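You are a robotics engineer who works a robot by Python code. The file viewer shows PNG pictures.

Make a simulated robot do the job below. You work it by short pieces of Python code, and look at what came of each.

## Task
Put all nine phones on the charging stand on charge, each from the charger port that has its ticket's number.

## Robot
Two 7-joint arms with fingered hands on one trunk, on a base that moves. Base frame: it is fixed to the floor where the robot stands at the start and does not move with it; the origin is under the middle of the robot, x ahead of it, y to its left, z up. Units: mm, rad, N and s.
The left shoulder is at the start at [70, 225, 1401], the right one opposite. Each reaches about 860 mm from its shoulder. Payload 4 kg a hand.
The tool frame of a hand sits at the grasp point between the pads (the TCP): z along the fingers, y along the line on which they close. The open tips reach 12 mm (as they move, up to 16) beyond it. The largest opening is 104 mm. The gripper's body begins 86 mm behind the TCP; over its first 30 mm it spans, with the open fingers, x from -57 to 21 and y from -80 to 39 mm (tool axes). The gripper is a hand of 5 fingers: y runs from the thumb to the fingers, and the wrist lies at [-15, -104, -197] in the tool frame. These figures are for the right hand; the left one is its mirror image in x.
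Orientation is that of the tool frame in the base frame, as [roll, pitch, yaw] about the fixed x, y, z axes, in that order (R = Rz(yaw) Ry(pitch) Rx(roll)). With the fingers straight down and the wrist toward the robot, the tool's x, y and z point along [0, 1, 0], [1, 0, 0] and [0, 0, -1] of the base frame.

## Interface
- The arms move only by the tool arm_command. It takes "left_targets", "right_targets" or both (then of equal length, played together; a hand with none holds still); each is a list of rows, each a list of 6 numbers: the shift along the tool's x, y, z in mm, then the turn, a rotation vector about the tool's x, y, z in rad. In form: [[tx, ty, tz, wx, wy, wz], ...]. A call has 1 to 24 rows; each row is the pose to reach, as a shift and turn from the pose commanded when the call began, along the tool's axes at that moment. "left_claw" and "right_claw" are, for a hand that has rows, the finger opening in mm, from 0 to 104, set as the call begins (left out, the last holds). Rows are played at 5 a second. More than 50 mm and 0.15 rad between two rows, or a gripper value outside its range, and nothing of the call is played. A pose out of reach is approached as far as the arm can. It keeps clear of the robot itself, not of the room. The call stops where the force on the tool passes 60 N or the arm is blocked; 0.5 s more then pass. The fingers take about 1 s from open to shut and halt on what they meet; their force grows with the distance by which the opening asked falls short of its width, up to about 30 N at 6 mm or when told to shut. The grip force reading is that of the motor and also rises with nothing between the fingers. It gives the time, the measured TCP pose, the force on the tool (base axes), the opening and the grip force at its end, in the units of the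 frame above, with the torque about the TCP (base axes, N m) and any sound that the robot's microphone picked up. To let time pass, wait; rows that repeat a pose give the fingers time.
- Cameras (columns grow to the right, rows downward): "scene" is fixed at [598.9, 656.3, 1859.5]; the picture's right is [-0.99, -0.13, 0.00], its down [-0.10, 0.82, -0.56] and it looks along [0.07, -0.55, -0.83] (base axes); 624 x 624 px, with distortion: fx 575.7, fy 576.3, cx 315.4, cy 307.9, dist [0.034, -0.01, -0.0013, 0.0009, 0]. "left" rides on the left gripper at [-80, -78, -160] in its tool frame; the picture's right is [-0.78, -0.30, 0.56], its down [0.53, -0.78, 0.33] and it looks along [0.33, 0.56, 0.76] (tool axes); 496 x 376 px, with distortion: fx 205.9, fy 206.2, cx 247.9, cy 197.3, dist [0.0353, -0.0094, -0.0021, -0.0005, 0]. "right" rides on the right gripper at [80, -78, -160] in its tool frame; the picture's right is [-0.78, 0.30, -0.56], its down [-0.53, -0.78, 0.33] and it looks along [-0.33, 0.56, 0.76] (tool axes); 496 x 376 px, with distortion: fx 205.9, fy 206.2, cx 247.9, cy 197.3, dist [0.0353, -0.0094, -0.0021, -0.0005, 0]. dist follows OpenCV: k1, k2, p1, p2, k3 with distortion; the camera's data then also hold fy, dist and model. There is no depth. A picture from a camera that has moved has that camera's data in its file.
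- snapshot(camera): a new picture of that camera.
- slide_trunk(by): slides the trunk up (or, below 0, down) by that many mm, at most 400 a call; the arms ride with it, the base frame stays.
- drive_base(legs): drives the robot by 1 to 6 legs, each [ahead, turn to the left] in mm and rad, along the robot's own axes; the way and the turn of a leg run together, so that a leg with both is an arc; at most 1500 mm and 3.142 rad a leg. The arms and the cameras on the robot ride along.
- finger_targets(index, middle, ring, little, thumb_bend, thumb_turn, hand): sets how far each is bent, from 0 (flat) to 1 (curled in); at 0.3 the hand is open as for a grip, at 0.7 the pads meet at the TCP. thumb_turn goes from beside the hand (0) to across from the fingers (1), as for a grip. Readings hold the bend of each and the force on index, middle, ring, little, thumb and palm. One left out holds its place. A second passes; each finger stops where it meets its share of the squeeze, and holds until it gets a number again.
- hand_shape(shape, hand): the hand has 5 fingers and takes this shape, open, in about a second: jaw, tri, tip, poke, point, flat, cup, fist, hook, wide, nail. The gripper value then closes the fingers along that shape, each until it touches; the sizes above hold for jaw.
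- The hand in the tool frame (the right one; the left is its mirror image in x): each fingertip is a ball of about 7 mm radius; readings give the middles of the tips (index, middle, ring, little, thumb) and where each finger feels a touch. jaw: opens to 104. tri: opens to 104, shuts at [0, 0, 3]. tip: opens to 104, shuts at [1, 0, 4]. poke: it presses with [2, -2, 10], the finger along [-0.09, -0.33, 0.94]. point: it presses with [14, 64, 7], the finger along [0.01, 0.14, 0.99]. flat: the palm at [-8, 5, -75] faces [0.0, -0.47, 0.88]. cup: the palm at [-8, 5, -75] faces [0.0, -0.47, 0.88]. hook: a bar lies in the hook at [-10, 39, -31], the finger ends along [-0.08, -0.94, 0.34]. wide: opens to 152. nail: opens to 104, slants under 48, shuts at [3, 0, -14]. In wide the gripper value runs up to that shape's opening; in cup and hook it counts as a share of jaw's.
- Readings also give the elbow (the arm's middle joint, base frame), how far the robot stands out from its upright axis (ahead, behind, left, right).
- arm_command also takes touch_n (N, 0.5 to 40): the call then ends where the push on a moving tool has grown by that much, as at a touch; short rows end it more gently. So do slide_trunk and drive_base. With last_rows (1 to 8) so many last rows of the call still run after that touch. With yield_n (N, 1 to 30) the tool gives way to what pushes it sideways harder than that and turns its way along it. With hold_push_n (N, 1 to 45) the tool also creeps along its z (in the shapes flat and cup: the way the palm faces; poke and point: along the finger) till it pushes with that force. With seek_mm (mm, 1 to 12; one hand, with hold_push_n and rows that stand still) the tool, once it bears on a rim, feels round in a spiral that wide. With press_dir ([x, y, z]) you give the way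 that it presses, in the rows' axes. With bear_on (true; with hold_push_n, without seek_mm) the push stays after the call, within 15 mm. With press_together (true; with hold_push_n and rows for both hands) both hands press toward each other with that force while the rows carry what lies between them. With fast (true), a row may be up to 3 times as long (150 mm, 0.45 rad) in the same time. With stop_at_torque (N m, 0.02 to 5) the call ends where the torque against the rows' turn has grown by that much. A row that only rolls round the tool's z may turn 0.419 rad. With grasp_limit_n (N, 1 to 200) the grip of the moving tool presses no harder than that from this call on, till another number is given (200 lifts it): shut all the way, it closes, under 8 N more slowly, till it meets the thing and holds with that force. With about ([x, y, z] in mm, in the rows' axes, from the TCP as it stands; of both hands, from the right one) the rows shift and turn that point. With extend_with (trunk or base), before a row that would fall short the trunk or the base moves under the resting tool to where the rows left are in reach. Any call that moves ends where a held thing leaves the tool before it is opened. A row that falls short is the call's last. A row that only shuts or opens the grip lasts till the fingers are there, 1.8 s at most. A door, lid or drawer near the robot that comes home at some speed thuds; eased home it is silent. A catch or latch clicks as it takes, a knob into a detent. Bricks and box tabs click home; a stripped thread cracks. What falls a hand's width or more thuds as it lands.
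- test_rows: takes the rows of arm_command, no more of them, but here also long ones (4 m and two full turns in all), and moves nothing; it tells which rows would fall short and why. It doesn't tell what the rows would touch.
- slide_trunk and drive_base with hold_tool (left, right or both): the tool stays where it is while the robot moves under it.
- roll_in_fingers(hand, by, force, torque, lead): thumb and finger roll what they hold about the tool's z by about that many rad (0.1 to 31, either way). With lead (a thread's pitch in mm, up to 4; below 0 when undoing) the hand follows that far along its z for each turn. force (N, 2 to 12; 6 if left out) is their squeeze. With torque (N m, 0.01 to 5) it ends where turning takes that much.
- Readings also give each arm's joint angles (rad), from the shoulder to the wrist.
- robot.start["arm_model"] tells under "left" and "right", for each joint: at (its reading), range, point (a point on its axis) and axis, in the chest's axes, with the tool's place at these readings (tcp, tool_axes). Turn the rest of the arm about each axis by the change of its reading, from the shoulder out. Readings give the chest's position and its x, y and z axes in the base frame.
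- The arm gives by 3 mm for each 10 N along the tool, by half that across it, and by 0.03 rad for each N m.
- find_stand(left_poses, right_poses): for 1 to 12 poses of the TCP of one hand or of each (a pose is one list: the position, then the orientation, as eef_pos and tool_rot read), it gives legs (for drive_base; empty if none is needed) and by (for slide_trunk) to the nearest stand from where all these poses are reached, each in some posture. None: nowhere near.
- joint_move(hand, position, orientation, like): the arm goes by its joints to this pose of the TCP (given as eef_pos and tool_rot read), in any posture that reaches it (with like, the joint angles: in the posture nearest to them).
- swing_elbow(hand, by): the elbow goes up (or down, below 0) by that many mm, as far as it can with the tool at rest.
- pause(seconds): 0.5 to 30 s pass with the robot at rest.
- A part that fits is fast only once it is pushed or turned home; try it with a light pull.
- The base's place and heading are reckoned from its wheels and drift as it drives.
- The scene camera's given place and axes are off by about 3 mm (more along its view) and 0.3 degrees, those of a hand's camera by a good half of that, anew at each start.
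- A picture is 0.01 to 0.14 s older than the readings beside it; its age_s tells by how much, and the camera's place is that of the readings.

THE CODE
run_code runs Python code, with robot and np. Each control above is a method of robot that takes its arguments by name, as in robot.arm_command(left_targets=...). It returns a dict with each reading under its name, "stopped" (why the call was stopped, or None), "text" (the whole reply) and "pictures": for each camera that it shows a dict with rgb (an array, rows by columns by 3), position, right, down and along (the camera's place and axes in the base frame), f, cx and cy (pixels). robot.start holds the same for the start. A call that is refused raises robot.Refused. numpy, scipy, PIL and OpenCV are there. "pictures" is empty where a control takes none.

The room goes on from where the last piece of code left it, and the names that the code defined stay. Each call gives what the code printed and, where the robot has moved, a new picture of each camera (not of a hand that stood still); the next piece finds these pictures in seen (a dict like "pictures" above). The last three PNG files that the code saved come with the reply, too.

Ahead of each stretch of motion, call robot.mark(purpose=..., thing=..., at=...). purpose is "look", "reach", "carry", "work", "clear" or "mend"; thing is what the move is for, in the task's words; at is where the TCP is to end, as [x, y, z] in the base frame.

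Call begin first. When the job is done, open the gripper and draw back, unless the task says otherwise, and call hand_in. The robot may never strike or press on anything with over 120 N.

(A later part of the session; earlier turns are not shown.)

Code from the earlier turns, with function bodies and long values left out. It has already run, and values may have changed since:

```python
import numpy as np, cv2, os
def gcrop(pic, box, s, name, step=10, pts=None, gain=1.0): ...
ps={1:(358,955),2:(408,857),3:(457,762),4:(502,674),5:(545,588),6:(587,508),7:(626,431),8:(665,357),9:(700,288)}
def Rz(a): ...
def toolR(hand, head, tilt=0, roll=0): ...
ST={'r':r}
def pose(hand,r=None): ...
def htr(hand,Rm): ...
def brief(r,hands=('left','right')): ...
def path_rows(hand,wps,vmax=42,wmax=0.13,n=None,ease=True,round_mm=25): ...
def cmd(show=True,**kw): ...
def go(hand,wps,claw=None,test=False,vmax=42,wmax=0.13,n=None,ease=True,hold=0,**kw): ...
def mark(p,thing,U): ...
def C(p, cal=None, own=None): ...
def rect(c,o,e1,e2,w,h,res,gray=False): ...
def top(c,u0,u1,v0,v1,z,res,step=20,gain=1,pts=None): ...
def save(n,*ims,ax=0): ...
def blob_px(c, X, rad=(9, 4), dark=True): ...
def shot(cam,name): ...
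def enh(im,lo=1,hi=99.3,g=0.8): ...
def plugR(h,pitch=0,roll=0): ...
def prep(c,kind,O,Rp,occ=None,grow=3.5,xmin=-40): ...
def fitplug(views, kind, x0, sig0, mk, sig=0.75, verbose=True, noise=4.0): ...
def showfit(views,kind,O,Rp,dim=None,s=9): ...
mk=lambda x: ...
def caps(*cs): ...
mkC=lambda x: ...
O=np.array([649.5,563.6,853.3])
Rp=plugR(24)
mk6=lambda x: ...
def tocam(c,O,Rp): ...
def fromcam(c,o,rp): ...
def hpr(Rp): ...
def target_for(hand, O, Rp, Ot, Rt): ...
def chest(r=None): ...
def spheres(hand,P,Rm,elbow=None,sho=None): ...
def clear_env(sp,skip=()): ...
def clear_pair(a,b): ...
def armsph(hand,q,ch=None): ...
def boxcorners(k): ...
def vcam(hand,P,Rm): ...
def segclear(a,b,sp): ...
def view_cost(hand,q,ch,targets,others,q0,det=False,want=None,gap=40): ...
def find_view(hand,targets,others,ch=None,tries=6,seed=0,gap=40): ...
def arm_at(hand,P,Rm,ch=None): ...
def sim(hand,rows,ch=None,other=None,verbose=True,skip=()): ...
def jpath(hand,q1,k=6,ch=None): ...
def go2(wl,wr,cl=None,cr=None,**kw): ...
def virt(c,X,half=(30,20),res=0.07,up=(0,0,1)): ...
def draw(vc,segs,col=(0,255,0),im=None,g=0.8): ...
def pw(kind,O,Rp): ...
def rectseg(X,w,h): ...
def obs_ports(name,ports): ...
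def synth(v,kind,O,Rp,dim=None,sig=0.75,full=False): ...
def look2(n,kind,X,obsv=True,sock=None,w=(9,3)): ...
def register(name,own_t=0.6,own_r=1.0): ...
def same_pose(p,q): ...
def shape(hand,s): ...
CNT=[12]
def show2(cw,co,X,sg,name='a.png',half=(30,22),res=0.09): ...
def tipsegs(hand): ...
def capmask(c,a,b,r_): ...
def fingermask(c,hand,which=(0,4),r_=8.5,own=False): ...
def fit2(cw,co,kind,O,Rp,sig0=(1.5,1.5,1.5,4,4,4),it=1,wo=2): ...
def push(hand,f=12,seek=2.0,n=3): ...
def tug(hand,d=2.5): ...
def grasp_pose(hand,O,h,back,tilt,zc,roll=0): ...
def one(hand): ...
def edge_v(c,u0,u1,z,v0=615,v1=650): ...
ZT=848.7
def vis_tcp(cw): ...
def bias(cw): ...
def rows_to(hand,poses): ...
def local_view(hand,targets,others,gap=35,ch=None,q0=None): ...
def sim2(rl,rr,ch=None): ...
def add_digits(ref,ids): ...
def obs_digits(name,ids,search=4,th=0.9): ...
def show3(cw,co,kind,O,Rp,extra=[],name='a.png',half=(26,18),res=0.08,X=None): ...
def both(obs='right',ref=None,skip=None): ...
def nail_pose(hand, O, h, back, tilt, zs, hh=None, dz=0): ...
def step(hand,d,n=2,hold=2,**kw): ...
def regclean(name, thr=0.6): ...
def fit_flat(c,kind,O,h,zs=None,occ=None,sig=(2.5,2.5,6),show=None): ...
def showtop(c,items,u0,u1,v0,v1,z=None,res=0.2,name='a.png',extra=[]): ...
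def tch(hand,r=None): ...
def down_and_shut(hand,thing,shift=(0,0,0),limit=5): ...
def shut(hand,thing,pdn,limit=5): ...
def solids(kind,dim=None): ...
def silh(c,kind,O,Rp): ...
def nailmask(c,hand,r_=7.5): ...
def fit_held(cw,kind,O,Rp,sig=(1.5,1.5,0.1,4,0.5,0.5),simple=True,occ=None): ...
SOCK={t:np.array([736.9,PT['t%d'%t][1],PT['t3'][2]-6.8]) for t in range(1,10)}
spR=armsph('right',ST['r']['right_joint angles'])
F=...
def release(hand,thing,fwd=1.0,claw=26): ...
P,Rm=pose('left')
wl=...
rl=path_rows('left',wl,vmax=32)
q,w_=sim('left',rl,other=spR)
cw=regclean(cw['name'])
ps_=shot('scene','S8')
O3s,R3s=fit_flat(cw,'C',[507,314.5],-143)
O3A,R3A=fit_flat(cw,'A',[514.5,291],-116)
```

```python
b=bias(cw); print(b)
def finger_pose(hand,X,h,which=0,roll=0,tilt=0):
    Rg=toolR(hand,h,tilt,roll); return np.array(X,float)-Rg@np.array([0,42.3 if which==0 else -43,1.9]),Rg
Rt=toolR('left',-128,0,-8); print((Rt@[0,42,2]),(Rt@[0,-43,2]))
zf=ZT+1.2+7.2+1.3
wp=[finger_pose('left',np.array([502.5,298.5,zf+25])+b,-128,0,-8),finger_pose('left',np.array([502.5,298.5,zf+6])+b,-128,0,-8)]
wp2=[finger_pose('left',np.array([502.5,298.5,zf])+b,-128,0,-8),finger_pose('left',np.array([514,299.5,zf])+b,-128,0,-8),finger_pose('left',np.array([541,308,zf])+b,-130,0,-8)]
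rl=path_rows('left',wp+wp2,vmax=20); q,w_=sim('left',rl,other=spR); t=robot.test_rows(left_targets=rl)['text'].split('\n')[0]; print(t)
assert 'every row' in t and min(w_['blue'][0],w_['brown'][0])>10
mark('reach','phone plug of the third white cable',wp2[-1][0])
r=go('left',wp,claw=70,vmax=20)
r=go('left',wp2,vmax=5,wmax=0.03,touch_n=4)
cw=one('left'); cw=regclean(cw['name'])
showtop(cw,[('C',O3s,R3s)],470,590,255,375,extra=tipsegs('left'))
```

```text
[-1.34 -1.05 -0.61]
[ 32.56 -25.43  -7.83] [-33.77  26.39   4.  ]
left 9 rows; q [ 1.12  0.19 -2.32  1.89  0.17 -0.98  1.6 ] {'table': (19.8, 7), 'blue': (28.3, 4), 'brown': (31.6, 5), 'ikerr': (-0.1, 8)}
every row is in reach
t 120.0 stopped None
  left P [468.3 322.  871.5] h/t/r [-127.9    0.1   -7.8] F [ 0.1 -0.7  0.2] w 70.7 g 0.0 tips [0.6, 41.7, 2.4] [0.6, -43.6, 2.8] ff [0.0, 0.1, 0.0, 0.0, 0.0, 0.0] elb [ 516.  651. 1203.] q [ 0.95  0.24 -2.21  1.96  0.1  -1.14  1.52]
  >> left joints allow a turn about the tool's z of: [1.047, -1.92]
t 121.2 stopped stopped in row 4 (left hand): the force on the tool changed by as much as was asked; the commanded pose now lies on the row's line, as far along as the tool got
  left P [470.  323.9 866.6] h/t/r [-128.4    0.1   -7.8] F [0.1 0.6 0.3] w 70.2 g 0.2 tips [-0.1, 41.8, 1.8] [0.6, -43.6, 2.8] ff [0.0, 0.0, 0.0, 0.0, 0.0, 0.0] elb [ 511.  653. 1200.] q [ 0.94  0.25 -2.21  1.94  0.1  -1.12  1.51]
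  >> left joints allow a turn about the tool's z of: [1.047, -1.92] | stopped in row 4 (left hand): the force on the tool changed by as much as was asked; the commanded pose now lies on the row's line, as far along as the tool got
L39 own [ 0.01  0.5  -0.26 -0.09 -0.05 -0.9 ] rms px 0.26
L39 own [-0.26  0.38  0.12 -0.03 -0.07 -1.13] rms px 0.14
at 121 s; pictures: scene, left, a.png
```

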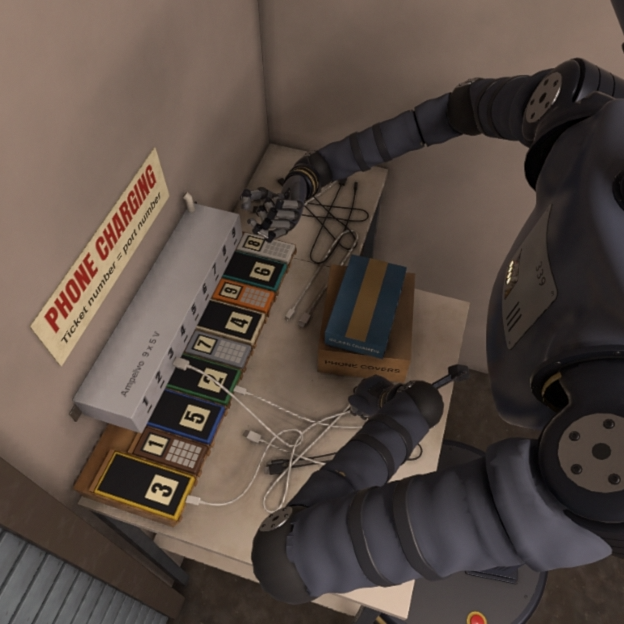

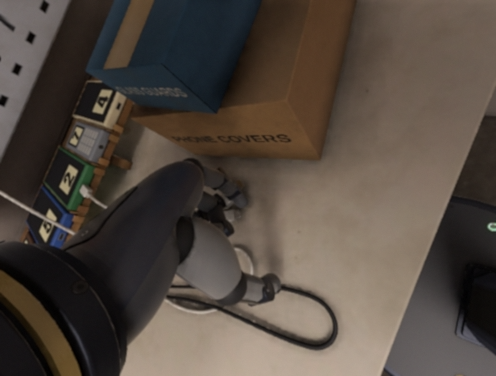

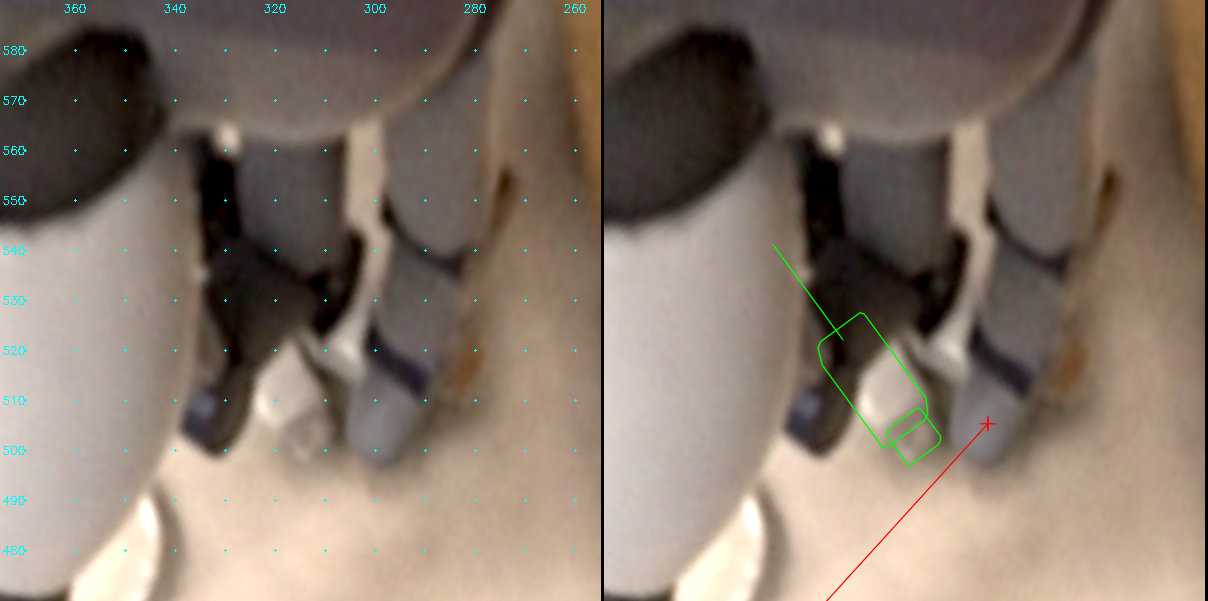

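```python
P,Rm=pose('left')
wp2=[(P+[10,0.8,0],Rm),(P+[38,9,0],Rm)]
r=go('left',wp2,vmax=5,wmax=0.03,touch_n=5)
cw=one('left'); cw=regclean(cw['name'])
showtop(cw,[('C',O3s,R3s)],470,590,255,375,extra=tipsegs('left'))
```

```text
t 123.5 stopped None
  left P [507.4 331.7 867.4] h/t/r [-128.4    0.2   -7.7] F [-1.4  0.2  3.5] w 70.6 g 0.1 tips [-0.5, 42.4, 3.5] [0.6, -43.6, 2.8] ff [2.5, 0.0, 0.1, 0.0, 0.0, 0.1] elb [ 525.  659. 1218.] q [ 1.01  0.27 -2.19  1.89  0.16 -1.02  1.47]
  >> left joints allow a turn about the tool's z of: [0.873, -2.094]
L40 own [ 0.14  0.87  0.56 -0.6   0.48 -0.92] rms px 0.11
at 124 s; pictures: scene, left, a.png
```

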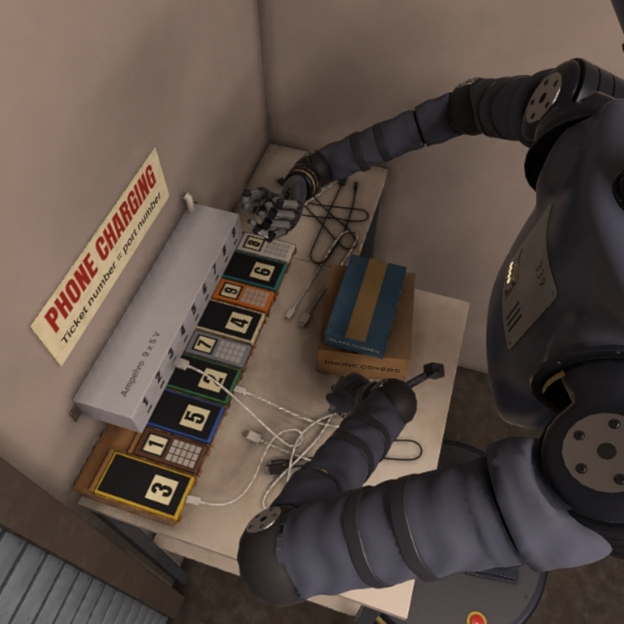

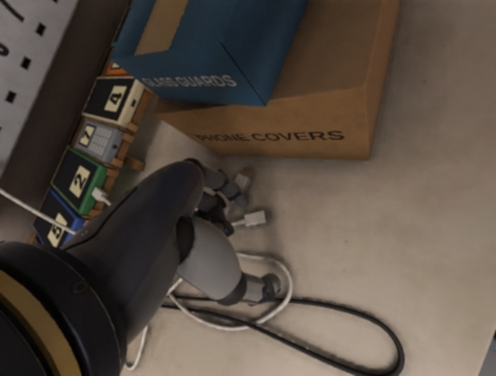

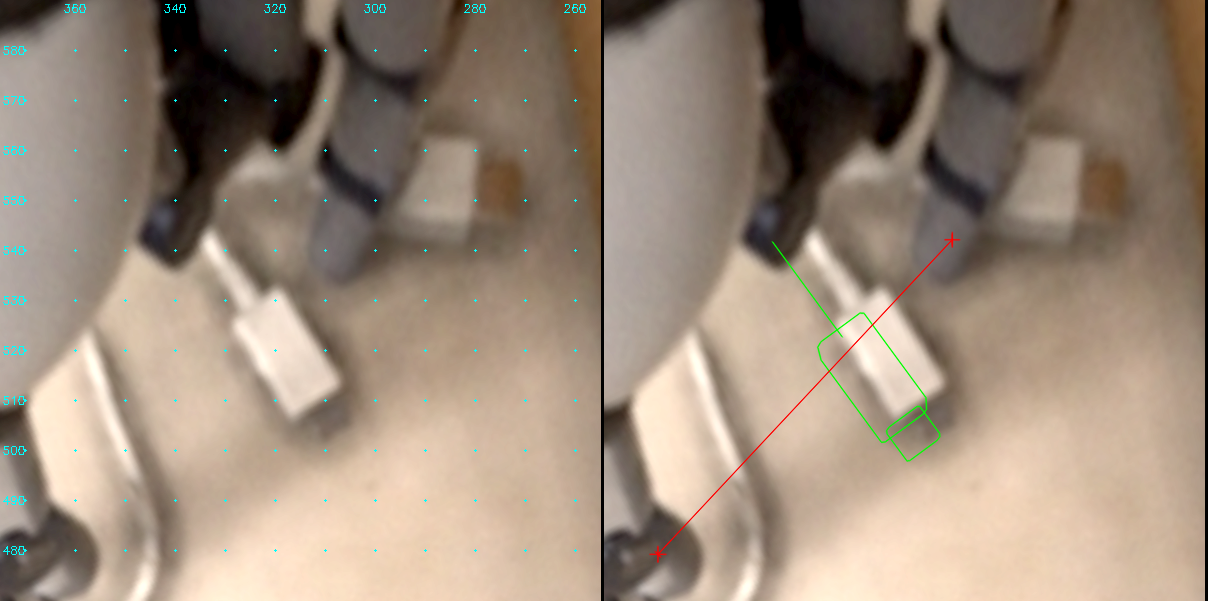

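```python
print(tch('left'))
O3s,R3s=fit_flat(cw,'C',[510.5,311.5],-143); cprev=cw; b=bias(cw); h3=hpr(R3s)[0]
def nail_pose(hand,O,h,back,tilt,zs,hh=None,dz=0):
    Rg=toolR(hand,h if hh is None else hh,tilt); G=np.array(O,float)-Rz(h)[:,0]*back; G[2]=zs+1.3+2.5*np.sin(np.radians(abs(tilt)))+dz
    return G-Rg@np.array([-1.0 if hand=='left' else 1.0,-1.3,-7.2]),Rg
Pg,Rg=nail_pose('left',O3s,h3,14.5,2,ZT,h3+2); Pg=Pg+b*[1,1,0]
P,Rm=pose('left')
wp=[(P+[0,0,7],Rm),(Pg+[0,0,20],Rg),(Pg+[0,0,6],Rg)]
rl=path_rows('left',wp,n=7); q,w_=sim('left',rl,other=spR); t=robot.test_rows(left_targets=rl)['text'].split('\n')[0]; print(t)
assert 'every row' in t and min(w_['blue'][0],w_['brown'][0])>8
mark('reach','phone plug of the third white cable',Pg)
r=cmd(left_targets=rl,left_claw=22)
cw=one('left'); cw=regclean(cw['name'])
vs=[prep(cprev,'C',O3s,R3s,None,grow=3),prep(cw,'C',O3s,R3s,nailmask(cw,'left'),grow=3)]
x=fitplug(vs,'C',[*O3s,h3,0,0],[2,2,0.3,4,3,1],mk6)
showtop(cw,[('C',x[:3],plugR(*x[3:]))],470,590,255,375,extra=tipsegs('left'))
P,Rm=vis_tcp(cw); print('plug in tool',Rm.T@(x[:3]-P))
```

```text
{0: [-2.9, 45.2, 10.8]}
 fit [ 511.6   312.23  851.85 -146.95   -0.04    0.01] sd [0.06 0.05 0.02 0.22 0.05 0.05] rms 4.3
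left 7 rows; q [ 1.02  0.29 -2.24  1.78 -0.01 -0.67  1.38] {'table': (5.3, 6), 'blue': (28.3, 4), 'brown': (15.2, 5), 'ikerr': (-0.2, 6)}
every row is in reach
t 125.5 stopped None
  left P [524.4 319.6 847.4] h/t/r [-144.9    1.7   -0.1] F [ 0.  -0.2  1. ] w 22.6 g 0.0 tips [-2.4, 17.8, -13.6] [-1.0, -19.3, -15.4] ff [1.0, 0.1, 0.0, 0.1, 0.1, 0.0] elb [ 526.  669. 1223.] q [ 1.02  0.29 -2.24  1.77 -0.01 -0.67  1.37]
  >> left joints allow a turn about the tool's z of: [2.443, -2.269]
L41 own [-0.49  0.89 -0.23 -0.25 -0.01 -1.15] rms px 0.16
 fit [ 510.4   311.56  852.27 -144.05  -10.17   -1.58] sd [0.14 0.04 0.22 0.27 0.56 0.75] rms 4.1
plug in tool [-17.77  -1.09  -3.99]
at 125 s; pictures: scene, left, a.png
```

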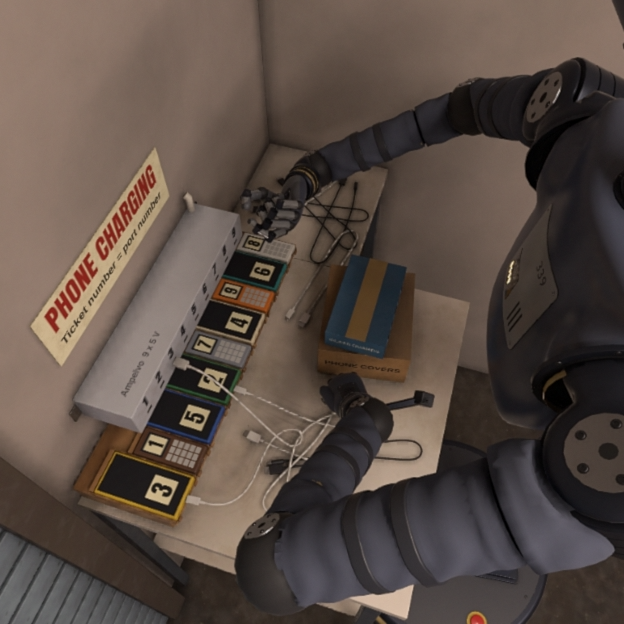

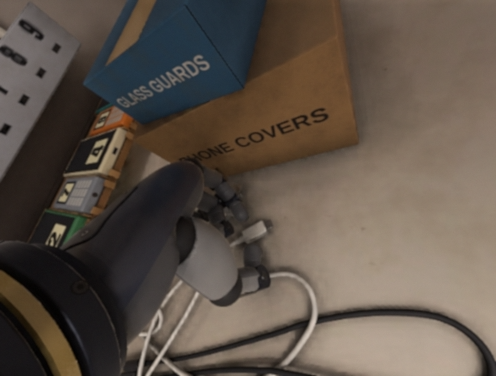

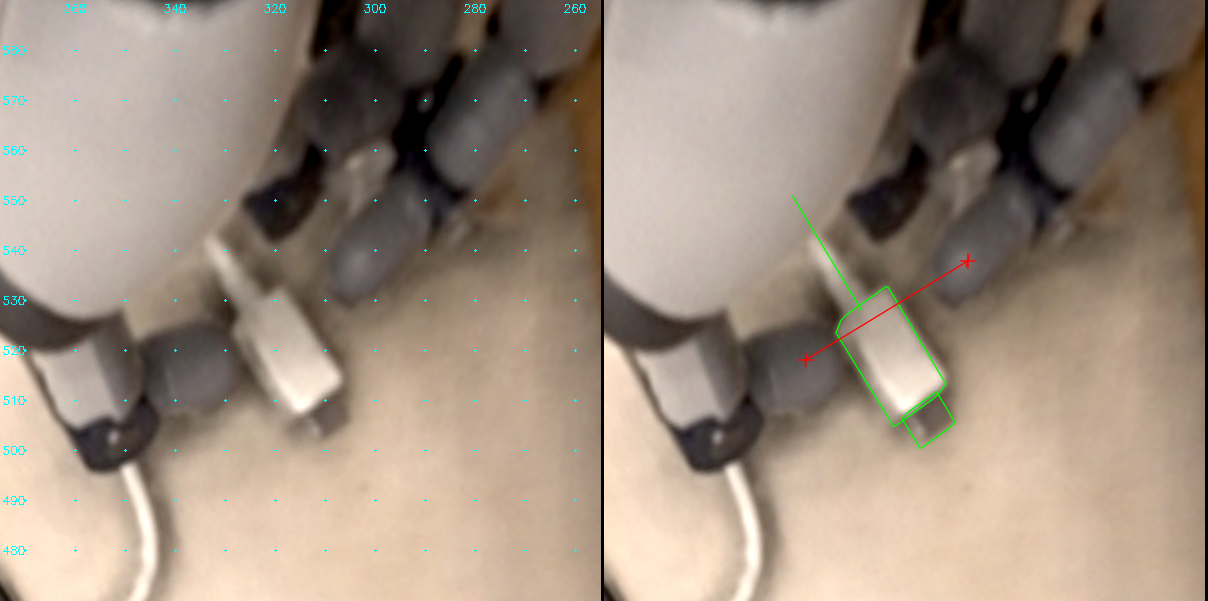

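```python
cw=one('left'); ps=robot.snapshot(camera='scene')['pictures']['scene']; cs=C(ps)
from PIL import Image
save('a.png',cv2.resize(cw['rgb'],None,fx=2,fy=2,interpolation=cv2.INTER_CUBIC))
save('b.png',cv2.resize(ps['rgb'],None,fx=1.7,fy=1.7,interpolation=cv2.INTER_CUBIC))
O,Rp=x[:3],plugR(*x[3:]); showtop(cw,[('C',O,Rp)],470,590,260,380,name='c.png',extra=tipsegs('left'))
brief(ST['r'])
```

```text
L42 own [-0.51  0.88 -0.2  -0.26 -0.01 -1.19] rms px 0.16
Traceback (most recent call last):
  File "code90", line 1, in <module>
    cw=one('left'); ps=robot.snapshot(camera='scene')['pictures']['scene']; cs=C(ps)
                                                                               ~^^^^
  File "code13", line 14, in C
    c=cal[p['cam']].copy()
          ~^^^^^^^
KeyError: 'cam'
at 125 s; pictures: none, as the robot has not moved
```

```python
def scn():
    CNT[0]+=1; p=shot('scene','S'+str(CNT[0])); p['pre']=False; return C(p)
cs=scn()
save('a.png',cv2.resize(cw['rgb'],None,fx=2,fy=2,interpolation=cv2.INTER_CUBIC))
save('b.png',cv2.resize(cs['rgb'],None,fx=1.7,fy=1.7,interpolation=cv2.INTER_CUBIC))
O,Rp=x[:3],plugR(*x[3:]); showtop(cw,[('C',O,Rp)],470,590,260,380,name='c.png',extra=tipsegs('left'))
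brief(ST['r'])
```

```text
t 125.5 stopped None
  left P [524.4 319.6 847.4] h/t/r [-144.9    1.7   -0.1] F [ 0.  -0.2  1. ] w 22.6 g 0.0 tips [-2.4, 17.8, -13.6] [-1.0, -19.3, -15.4] ff [1.0, 0.1, 0.0, 0.1, 0.1, 0.0] elb [ 526.  669. 1223.] q [ 1.02  0.29 -2.24  1.77 -0.01 -0.67  1.37]
  right P [ 782.2  152.9 1129.3] h/t/r [-141.  -117.9    8.8] F [ 0.2 -0.7  0.4] w 19.8 g 0.1 tips [2.9, 16.8, -14.7] [1.9, -17.6, -14.3] ff [0.0, 0.1, 0.1, 0.0, 0.0, 0.0] elb [ 449. -134. 1214.] q [ 0.37  0.93 -0.82  1.31 -0.04  1.26 -1.03]
  >> left joints allow a turn about the tool's z of: [2.443, -2.269]
at 125 s; pictures: a.png, b.png, c.png
```

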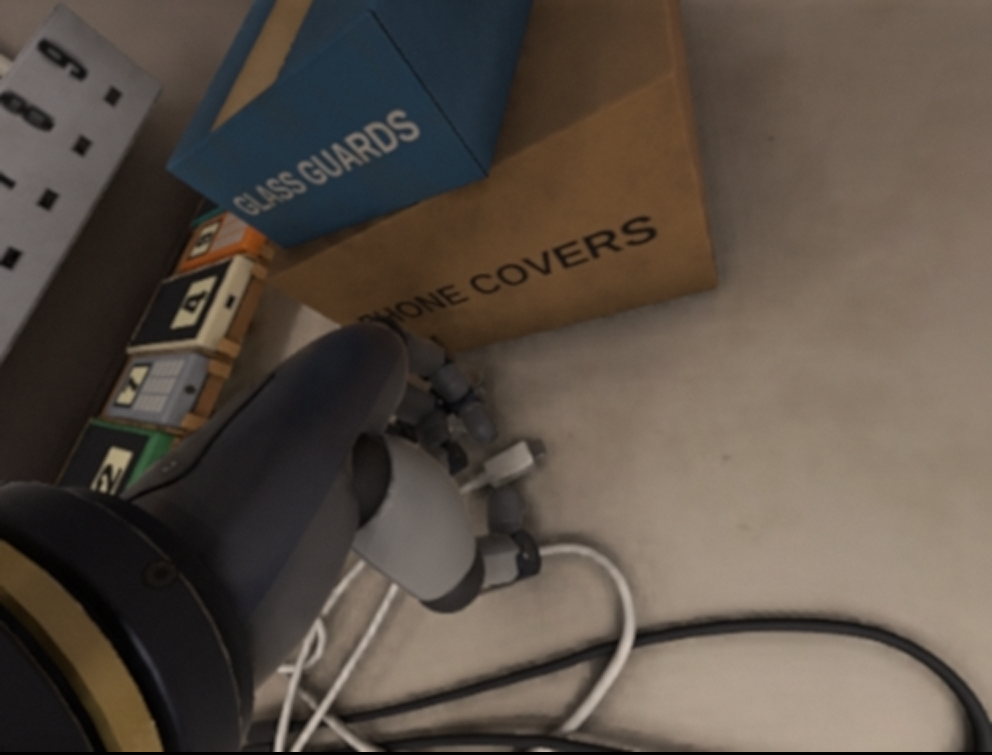

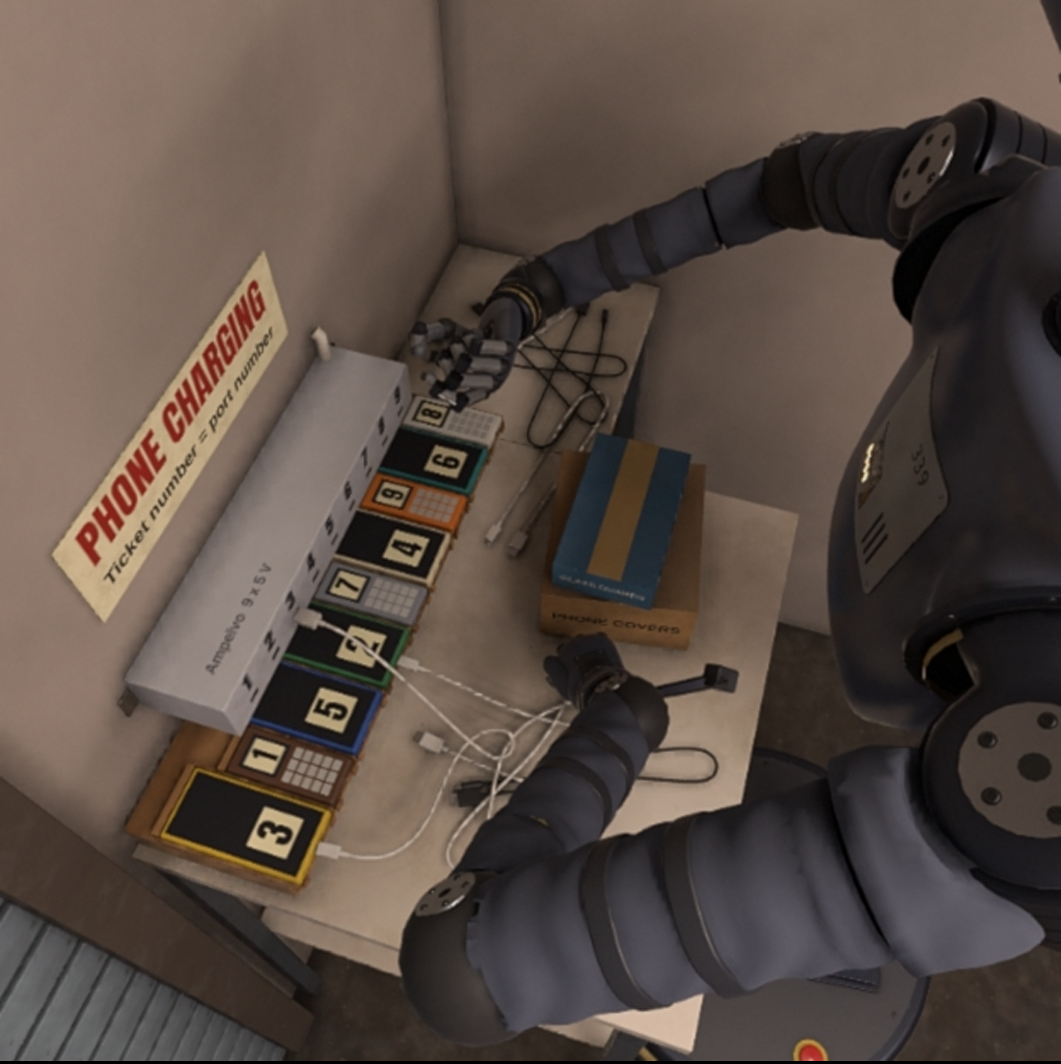

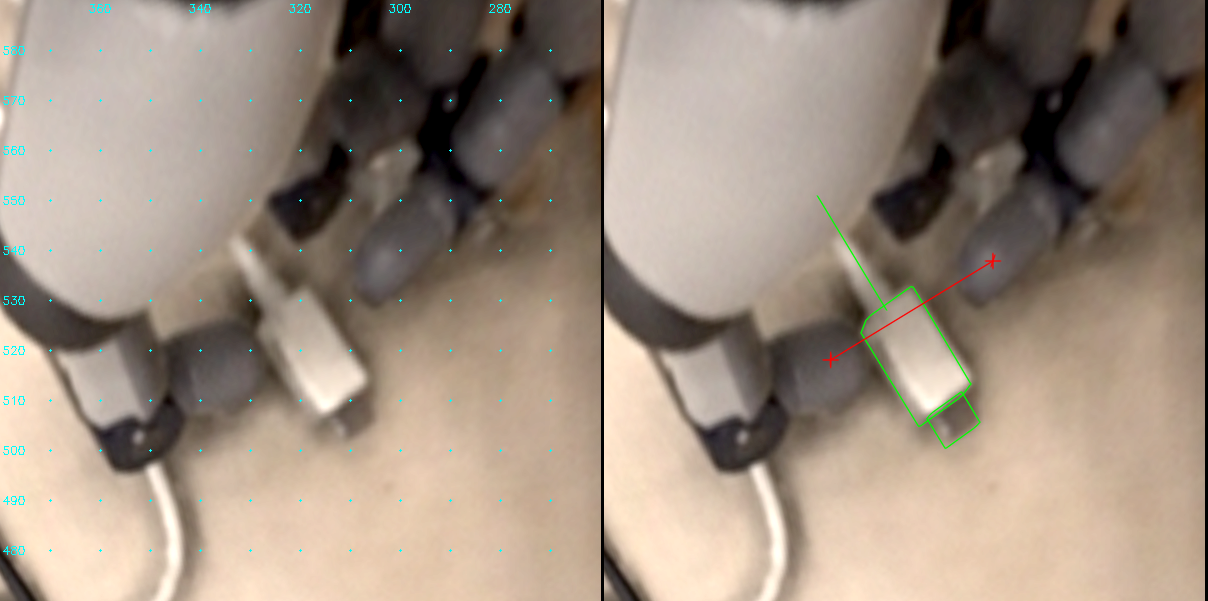

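```python
O3s,R3s=x[:3].copy(),plugR(*x[3:])
Pt,Rt=nail_pose('left',O3s,-144.9,14.3,1.7,ZT); P,Rm=pose('left'); b=bias(cw); print(Pt,P,b)
sh=Pt+b-P; sh[2]=0; print(sh)
mark('reach','white cable, USB-C plug for phone 5',Pt)
pdn=down_and_shut('left','',sh)
cw=one('left'); showtop(cw,[('C',O3s,R3s)],470,590,260,380,name='c.png',extra=tipsegs('left'))
```

```text
[523.49 319.17 842.85] [524.43 319.63 847.4 ] [-1.08 -1.19 -0.4 ]
[-2.02 -1.65  0.  ]
 down [522.6 317.  847.4] Fz [-0.23, 0.42, 2.22] ff [3.7, 0.1, 0.1, 0.0, 0.0, 0.1] touch {0: [1.7, 35.7, -13.3]} z [np.float64(860.8)]
L44 own [-0.77  1.35 -0.21 -0.41 -0.23 -0.97] rms px 0.15
at 127 s; pictures: scene, c.png
```

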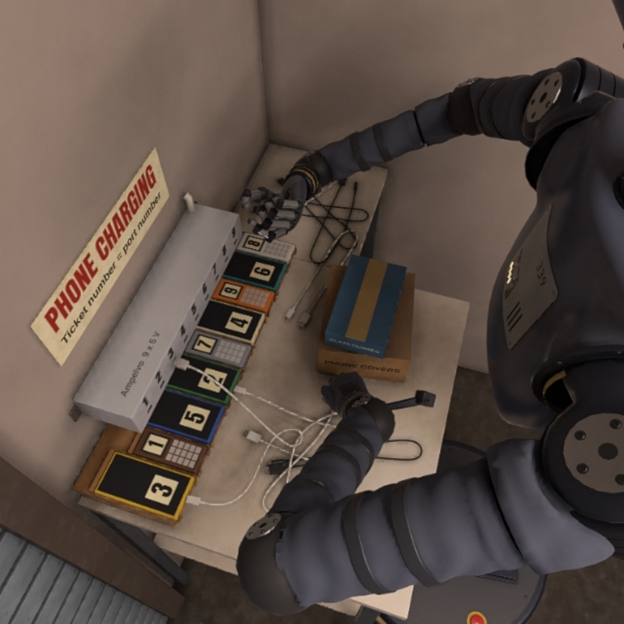

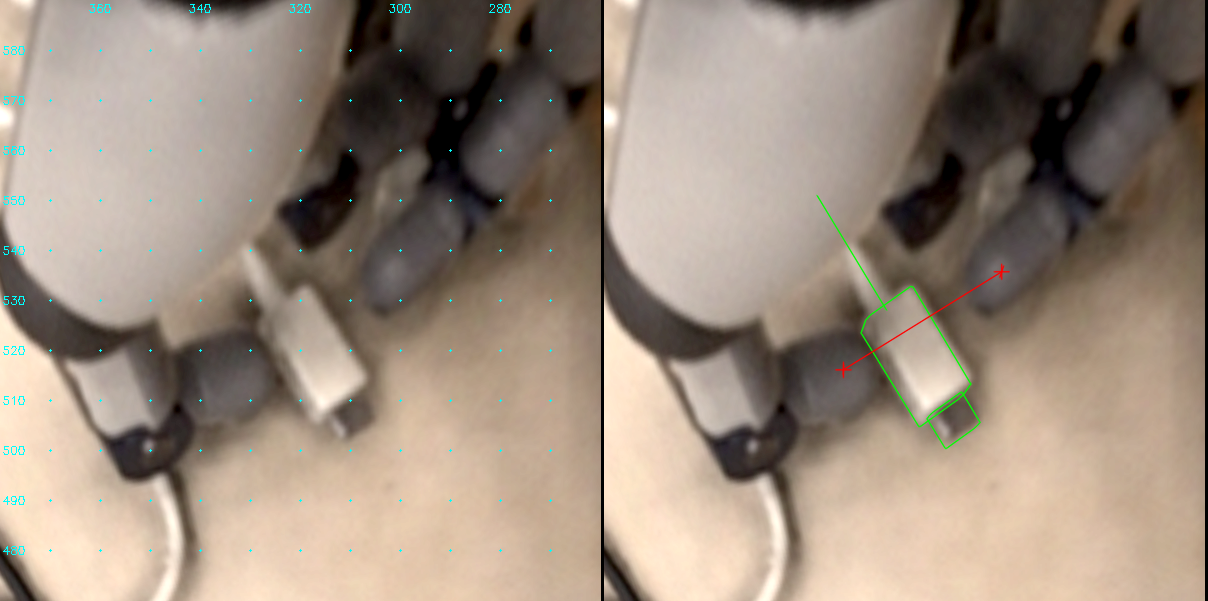

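```python
P,Rm=pose('left'); Pt=P-Rm[:,1]*12+[0,0,1.0]; print(Rm[:,1])
mark('reach','white cable, USB-C plug for phone 5',Pt)
go('left',[(P+[0,0,1.2]-Rm[:,1]*3,Rm),(Pt,Rm)],n=3,claw=18)
pdn=down_and_shut('left','')
cw=one('left')
xx=np.r_[O3s-Rm[:,1]*8,hpr(R3s)]
O,Rp=fit_held(cw,'C',xx[:3],plugR(*xx[3:]),sig=(3,3,0.1,8,1,0.5))
showtop(cw,[('C',O,Rp)],470,590,270,390,name='c.png',extra=tipsegs('left'))
```

```text
[ 0.57 -0.82  0.  ]
t 127.7 stopped None
  left P [515.6 329.1 846.1] h/t/r [-144.9    1.7   -0.2] F [-0.3 -0.1 -0.5] w 19.4 g 0.0 tips [-3.1, 17.1, -12.9] [-2.9, -17.6, -14.9] ff [0.1, 0.0, 0.0, 0.0, 0.0, 0.1] elb [ 519.  677. 1219.] q [ 1.    0.33 -2.24  1.8  -0.04 -0.68  1.37]
  >> left joints allow a turn about the tool's z of: [2.443, -2.269]
 down [517.9 327.2 844.2] Fz [0.01, 0.21, 1.01] ff [1.8, 0.0, 0.0, 0.0, 0.3, 0.1] touch {0: [-5.7, 14.6, -6.9]} z [np.float64(851.2)]
L45 own [ 0.12  0.83 -0.13  0.01  0.14 -1.29] rms px 0.15
 fit [ 506.52  317.8   852.23 -144.97  -11.76  -20.17] sd [0.08 0.05 0.1  0.34 0.6  0.74] rms 5.2
at 129 s; pictures: scene, left, c.png
```

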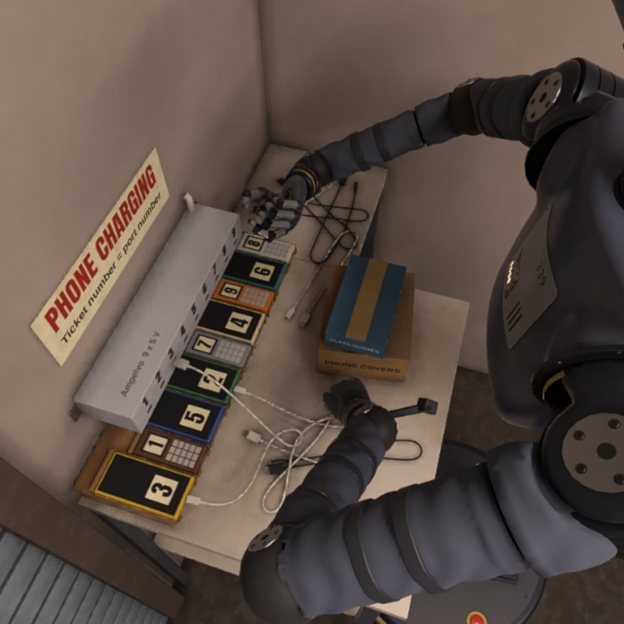

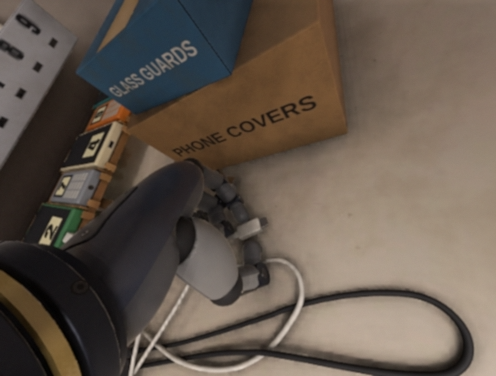

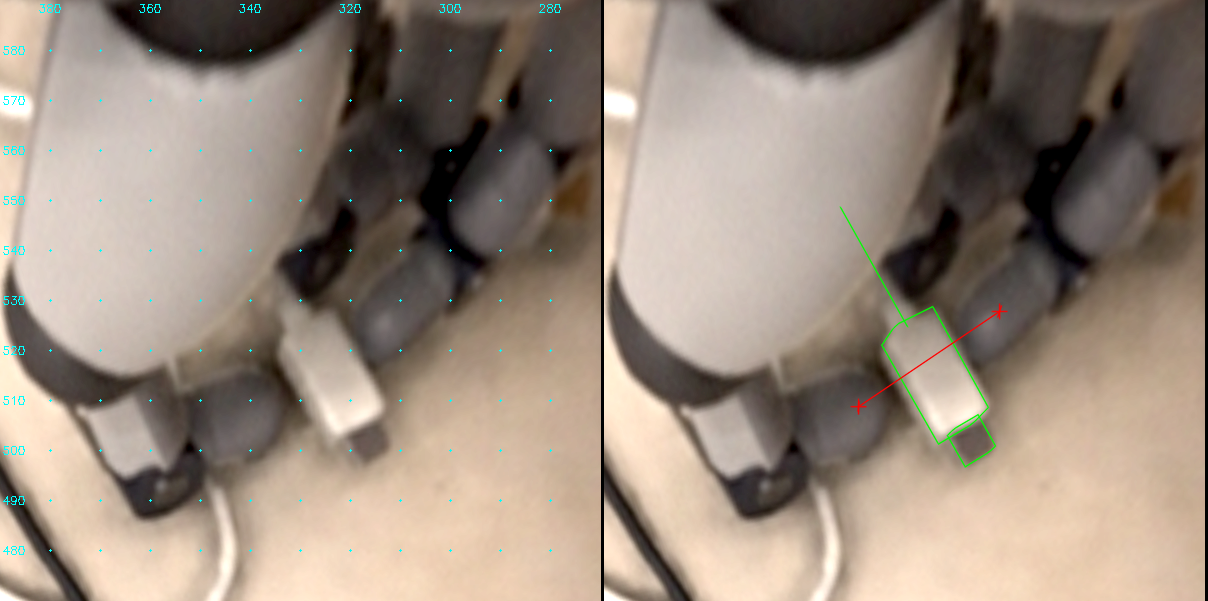

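```python
print(hpr(R3s))
O2,R2=fit_held(cw,'C',O,plugR(-145,-8,0),sig=(3,3,0.3,8,8,20))
show3(cw,None,'C',O2,R2,name='a.png',half=(24,20),res=0.08,X=O2-R2[:,0]*8)
O1,R1=fit_held(cw,'C',O,plugR(-145,0,0),sig=(3,3,0.1,8,.1,.1))
show3(cw,None,'C',O1,R1,name='b.png',half=(24,20),res=0.08,X=O2-R2[:,0]*8)
cs=scn(); save('c.png',enh(top(cs,380,760,250,600,ZT+5,0.4)))
```

```text
[-144.05  -10.17   -1.58]
 fit [ 506.35  317.85  852.52 -144.99  -12.24  -23.27] sd [0.18 0.07 0.28 0.4  0.74 1.02] rms 5.1
 fit [ 506.59  318.08  852.03 -150.51   -0.61   -0.09] sd [0.09 0.05 0.12 0.28 0.42 0.11] rms 6.6
at 129 s; pictures: a.png, b.png, c.png
```

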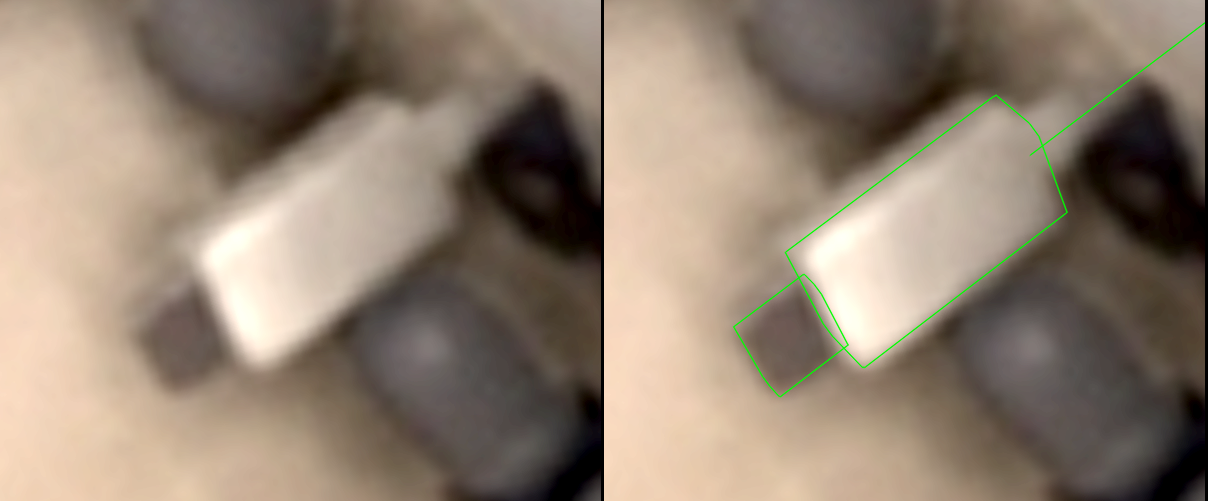

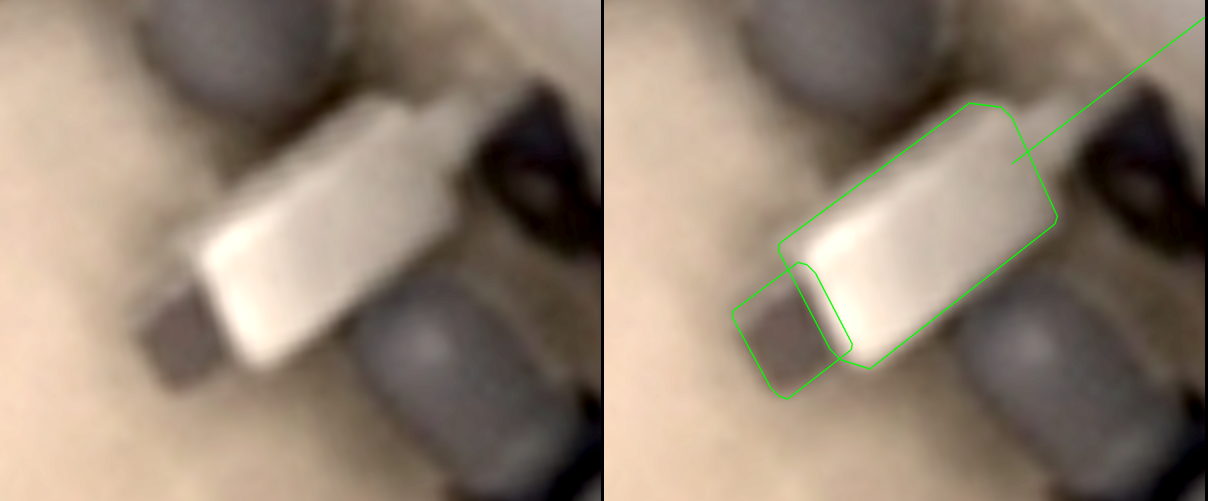

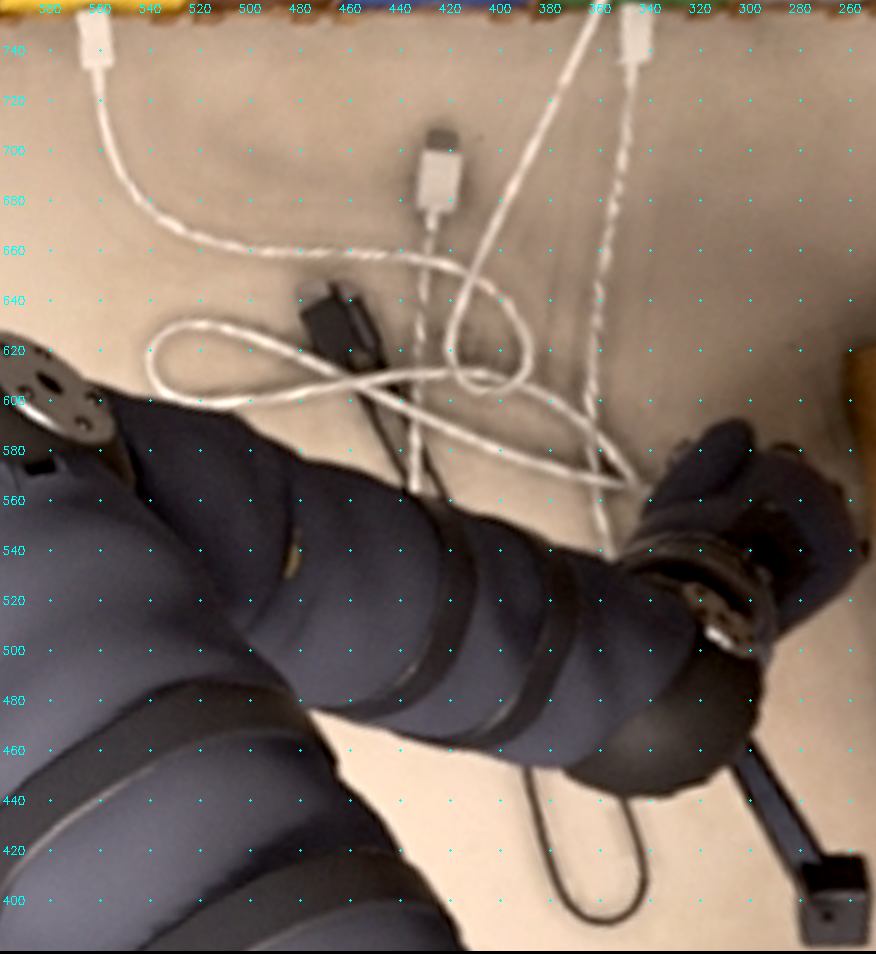

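```python
shut('left','white cable, USB-C plug for phone 5',pdn)
cw=one('left'); P,Rm=pose('left'); print(htr('left',Rm))
O1,R1=fit_held(cw,'C',O1,plugR(-145,-3,0),sig=(3,3,0.1,4,4,.2))
show3(cw,None,'C',O1,R1,name='b.png',half=(24,20),res=0.08,X=O1-R1[:,0]*8)
print(Rm.T@(O1-vis_tcp(cw)[0]))
```

```text
shut [517.9 327.1 844.4] w 8.5 ff [6.1, 0.0, 0.0, 0.1, 3.9, 0.0] tips [-4.3, 10.2, -14.0] [-2.3, -13.4, -15.2] touch {0: [-2.6, 7.9, -9.6], 4: [-2.8, -7.3, -14.9]}
L47 own [ 0.11  0.82 -0.18  0.04  0.11 -1.22] rms px 0.16
[-144.86    1.66   -0.09]
 fit [ 504.13  321.12  851.9  -146.26  -12.28   -0.02] sd [0.09 0.05 0.12 0.46 0.92 0.2 ] rms 6.7
[-15.5   -1.88  -8.01]
at 130 s; pictures: scene, left, b.png
```

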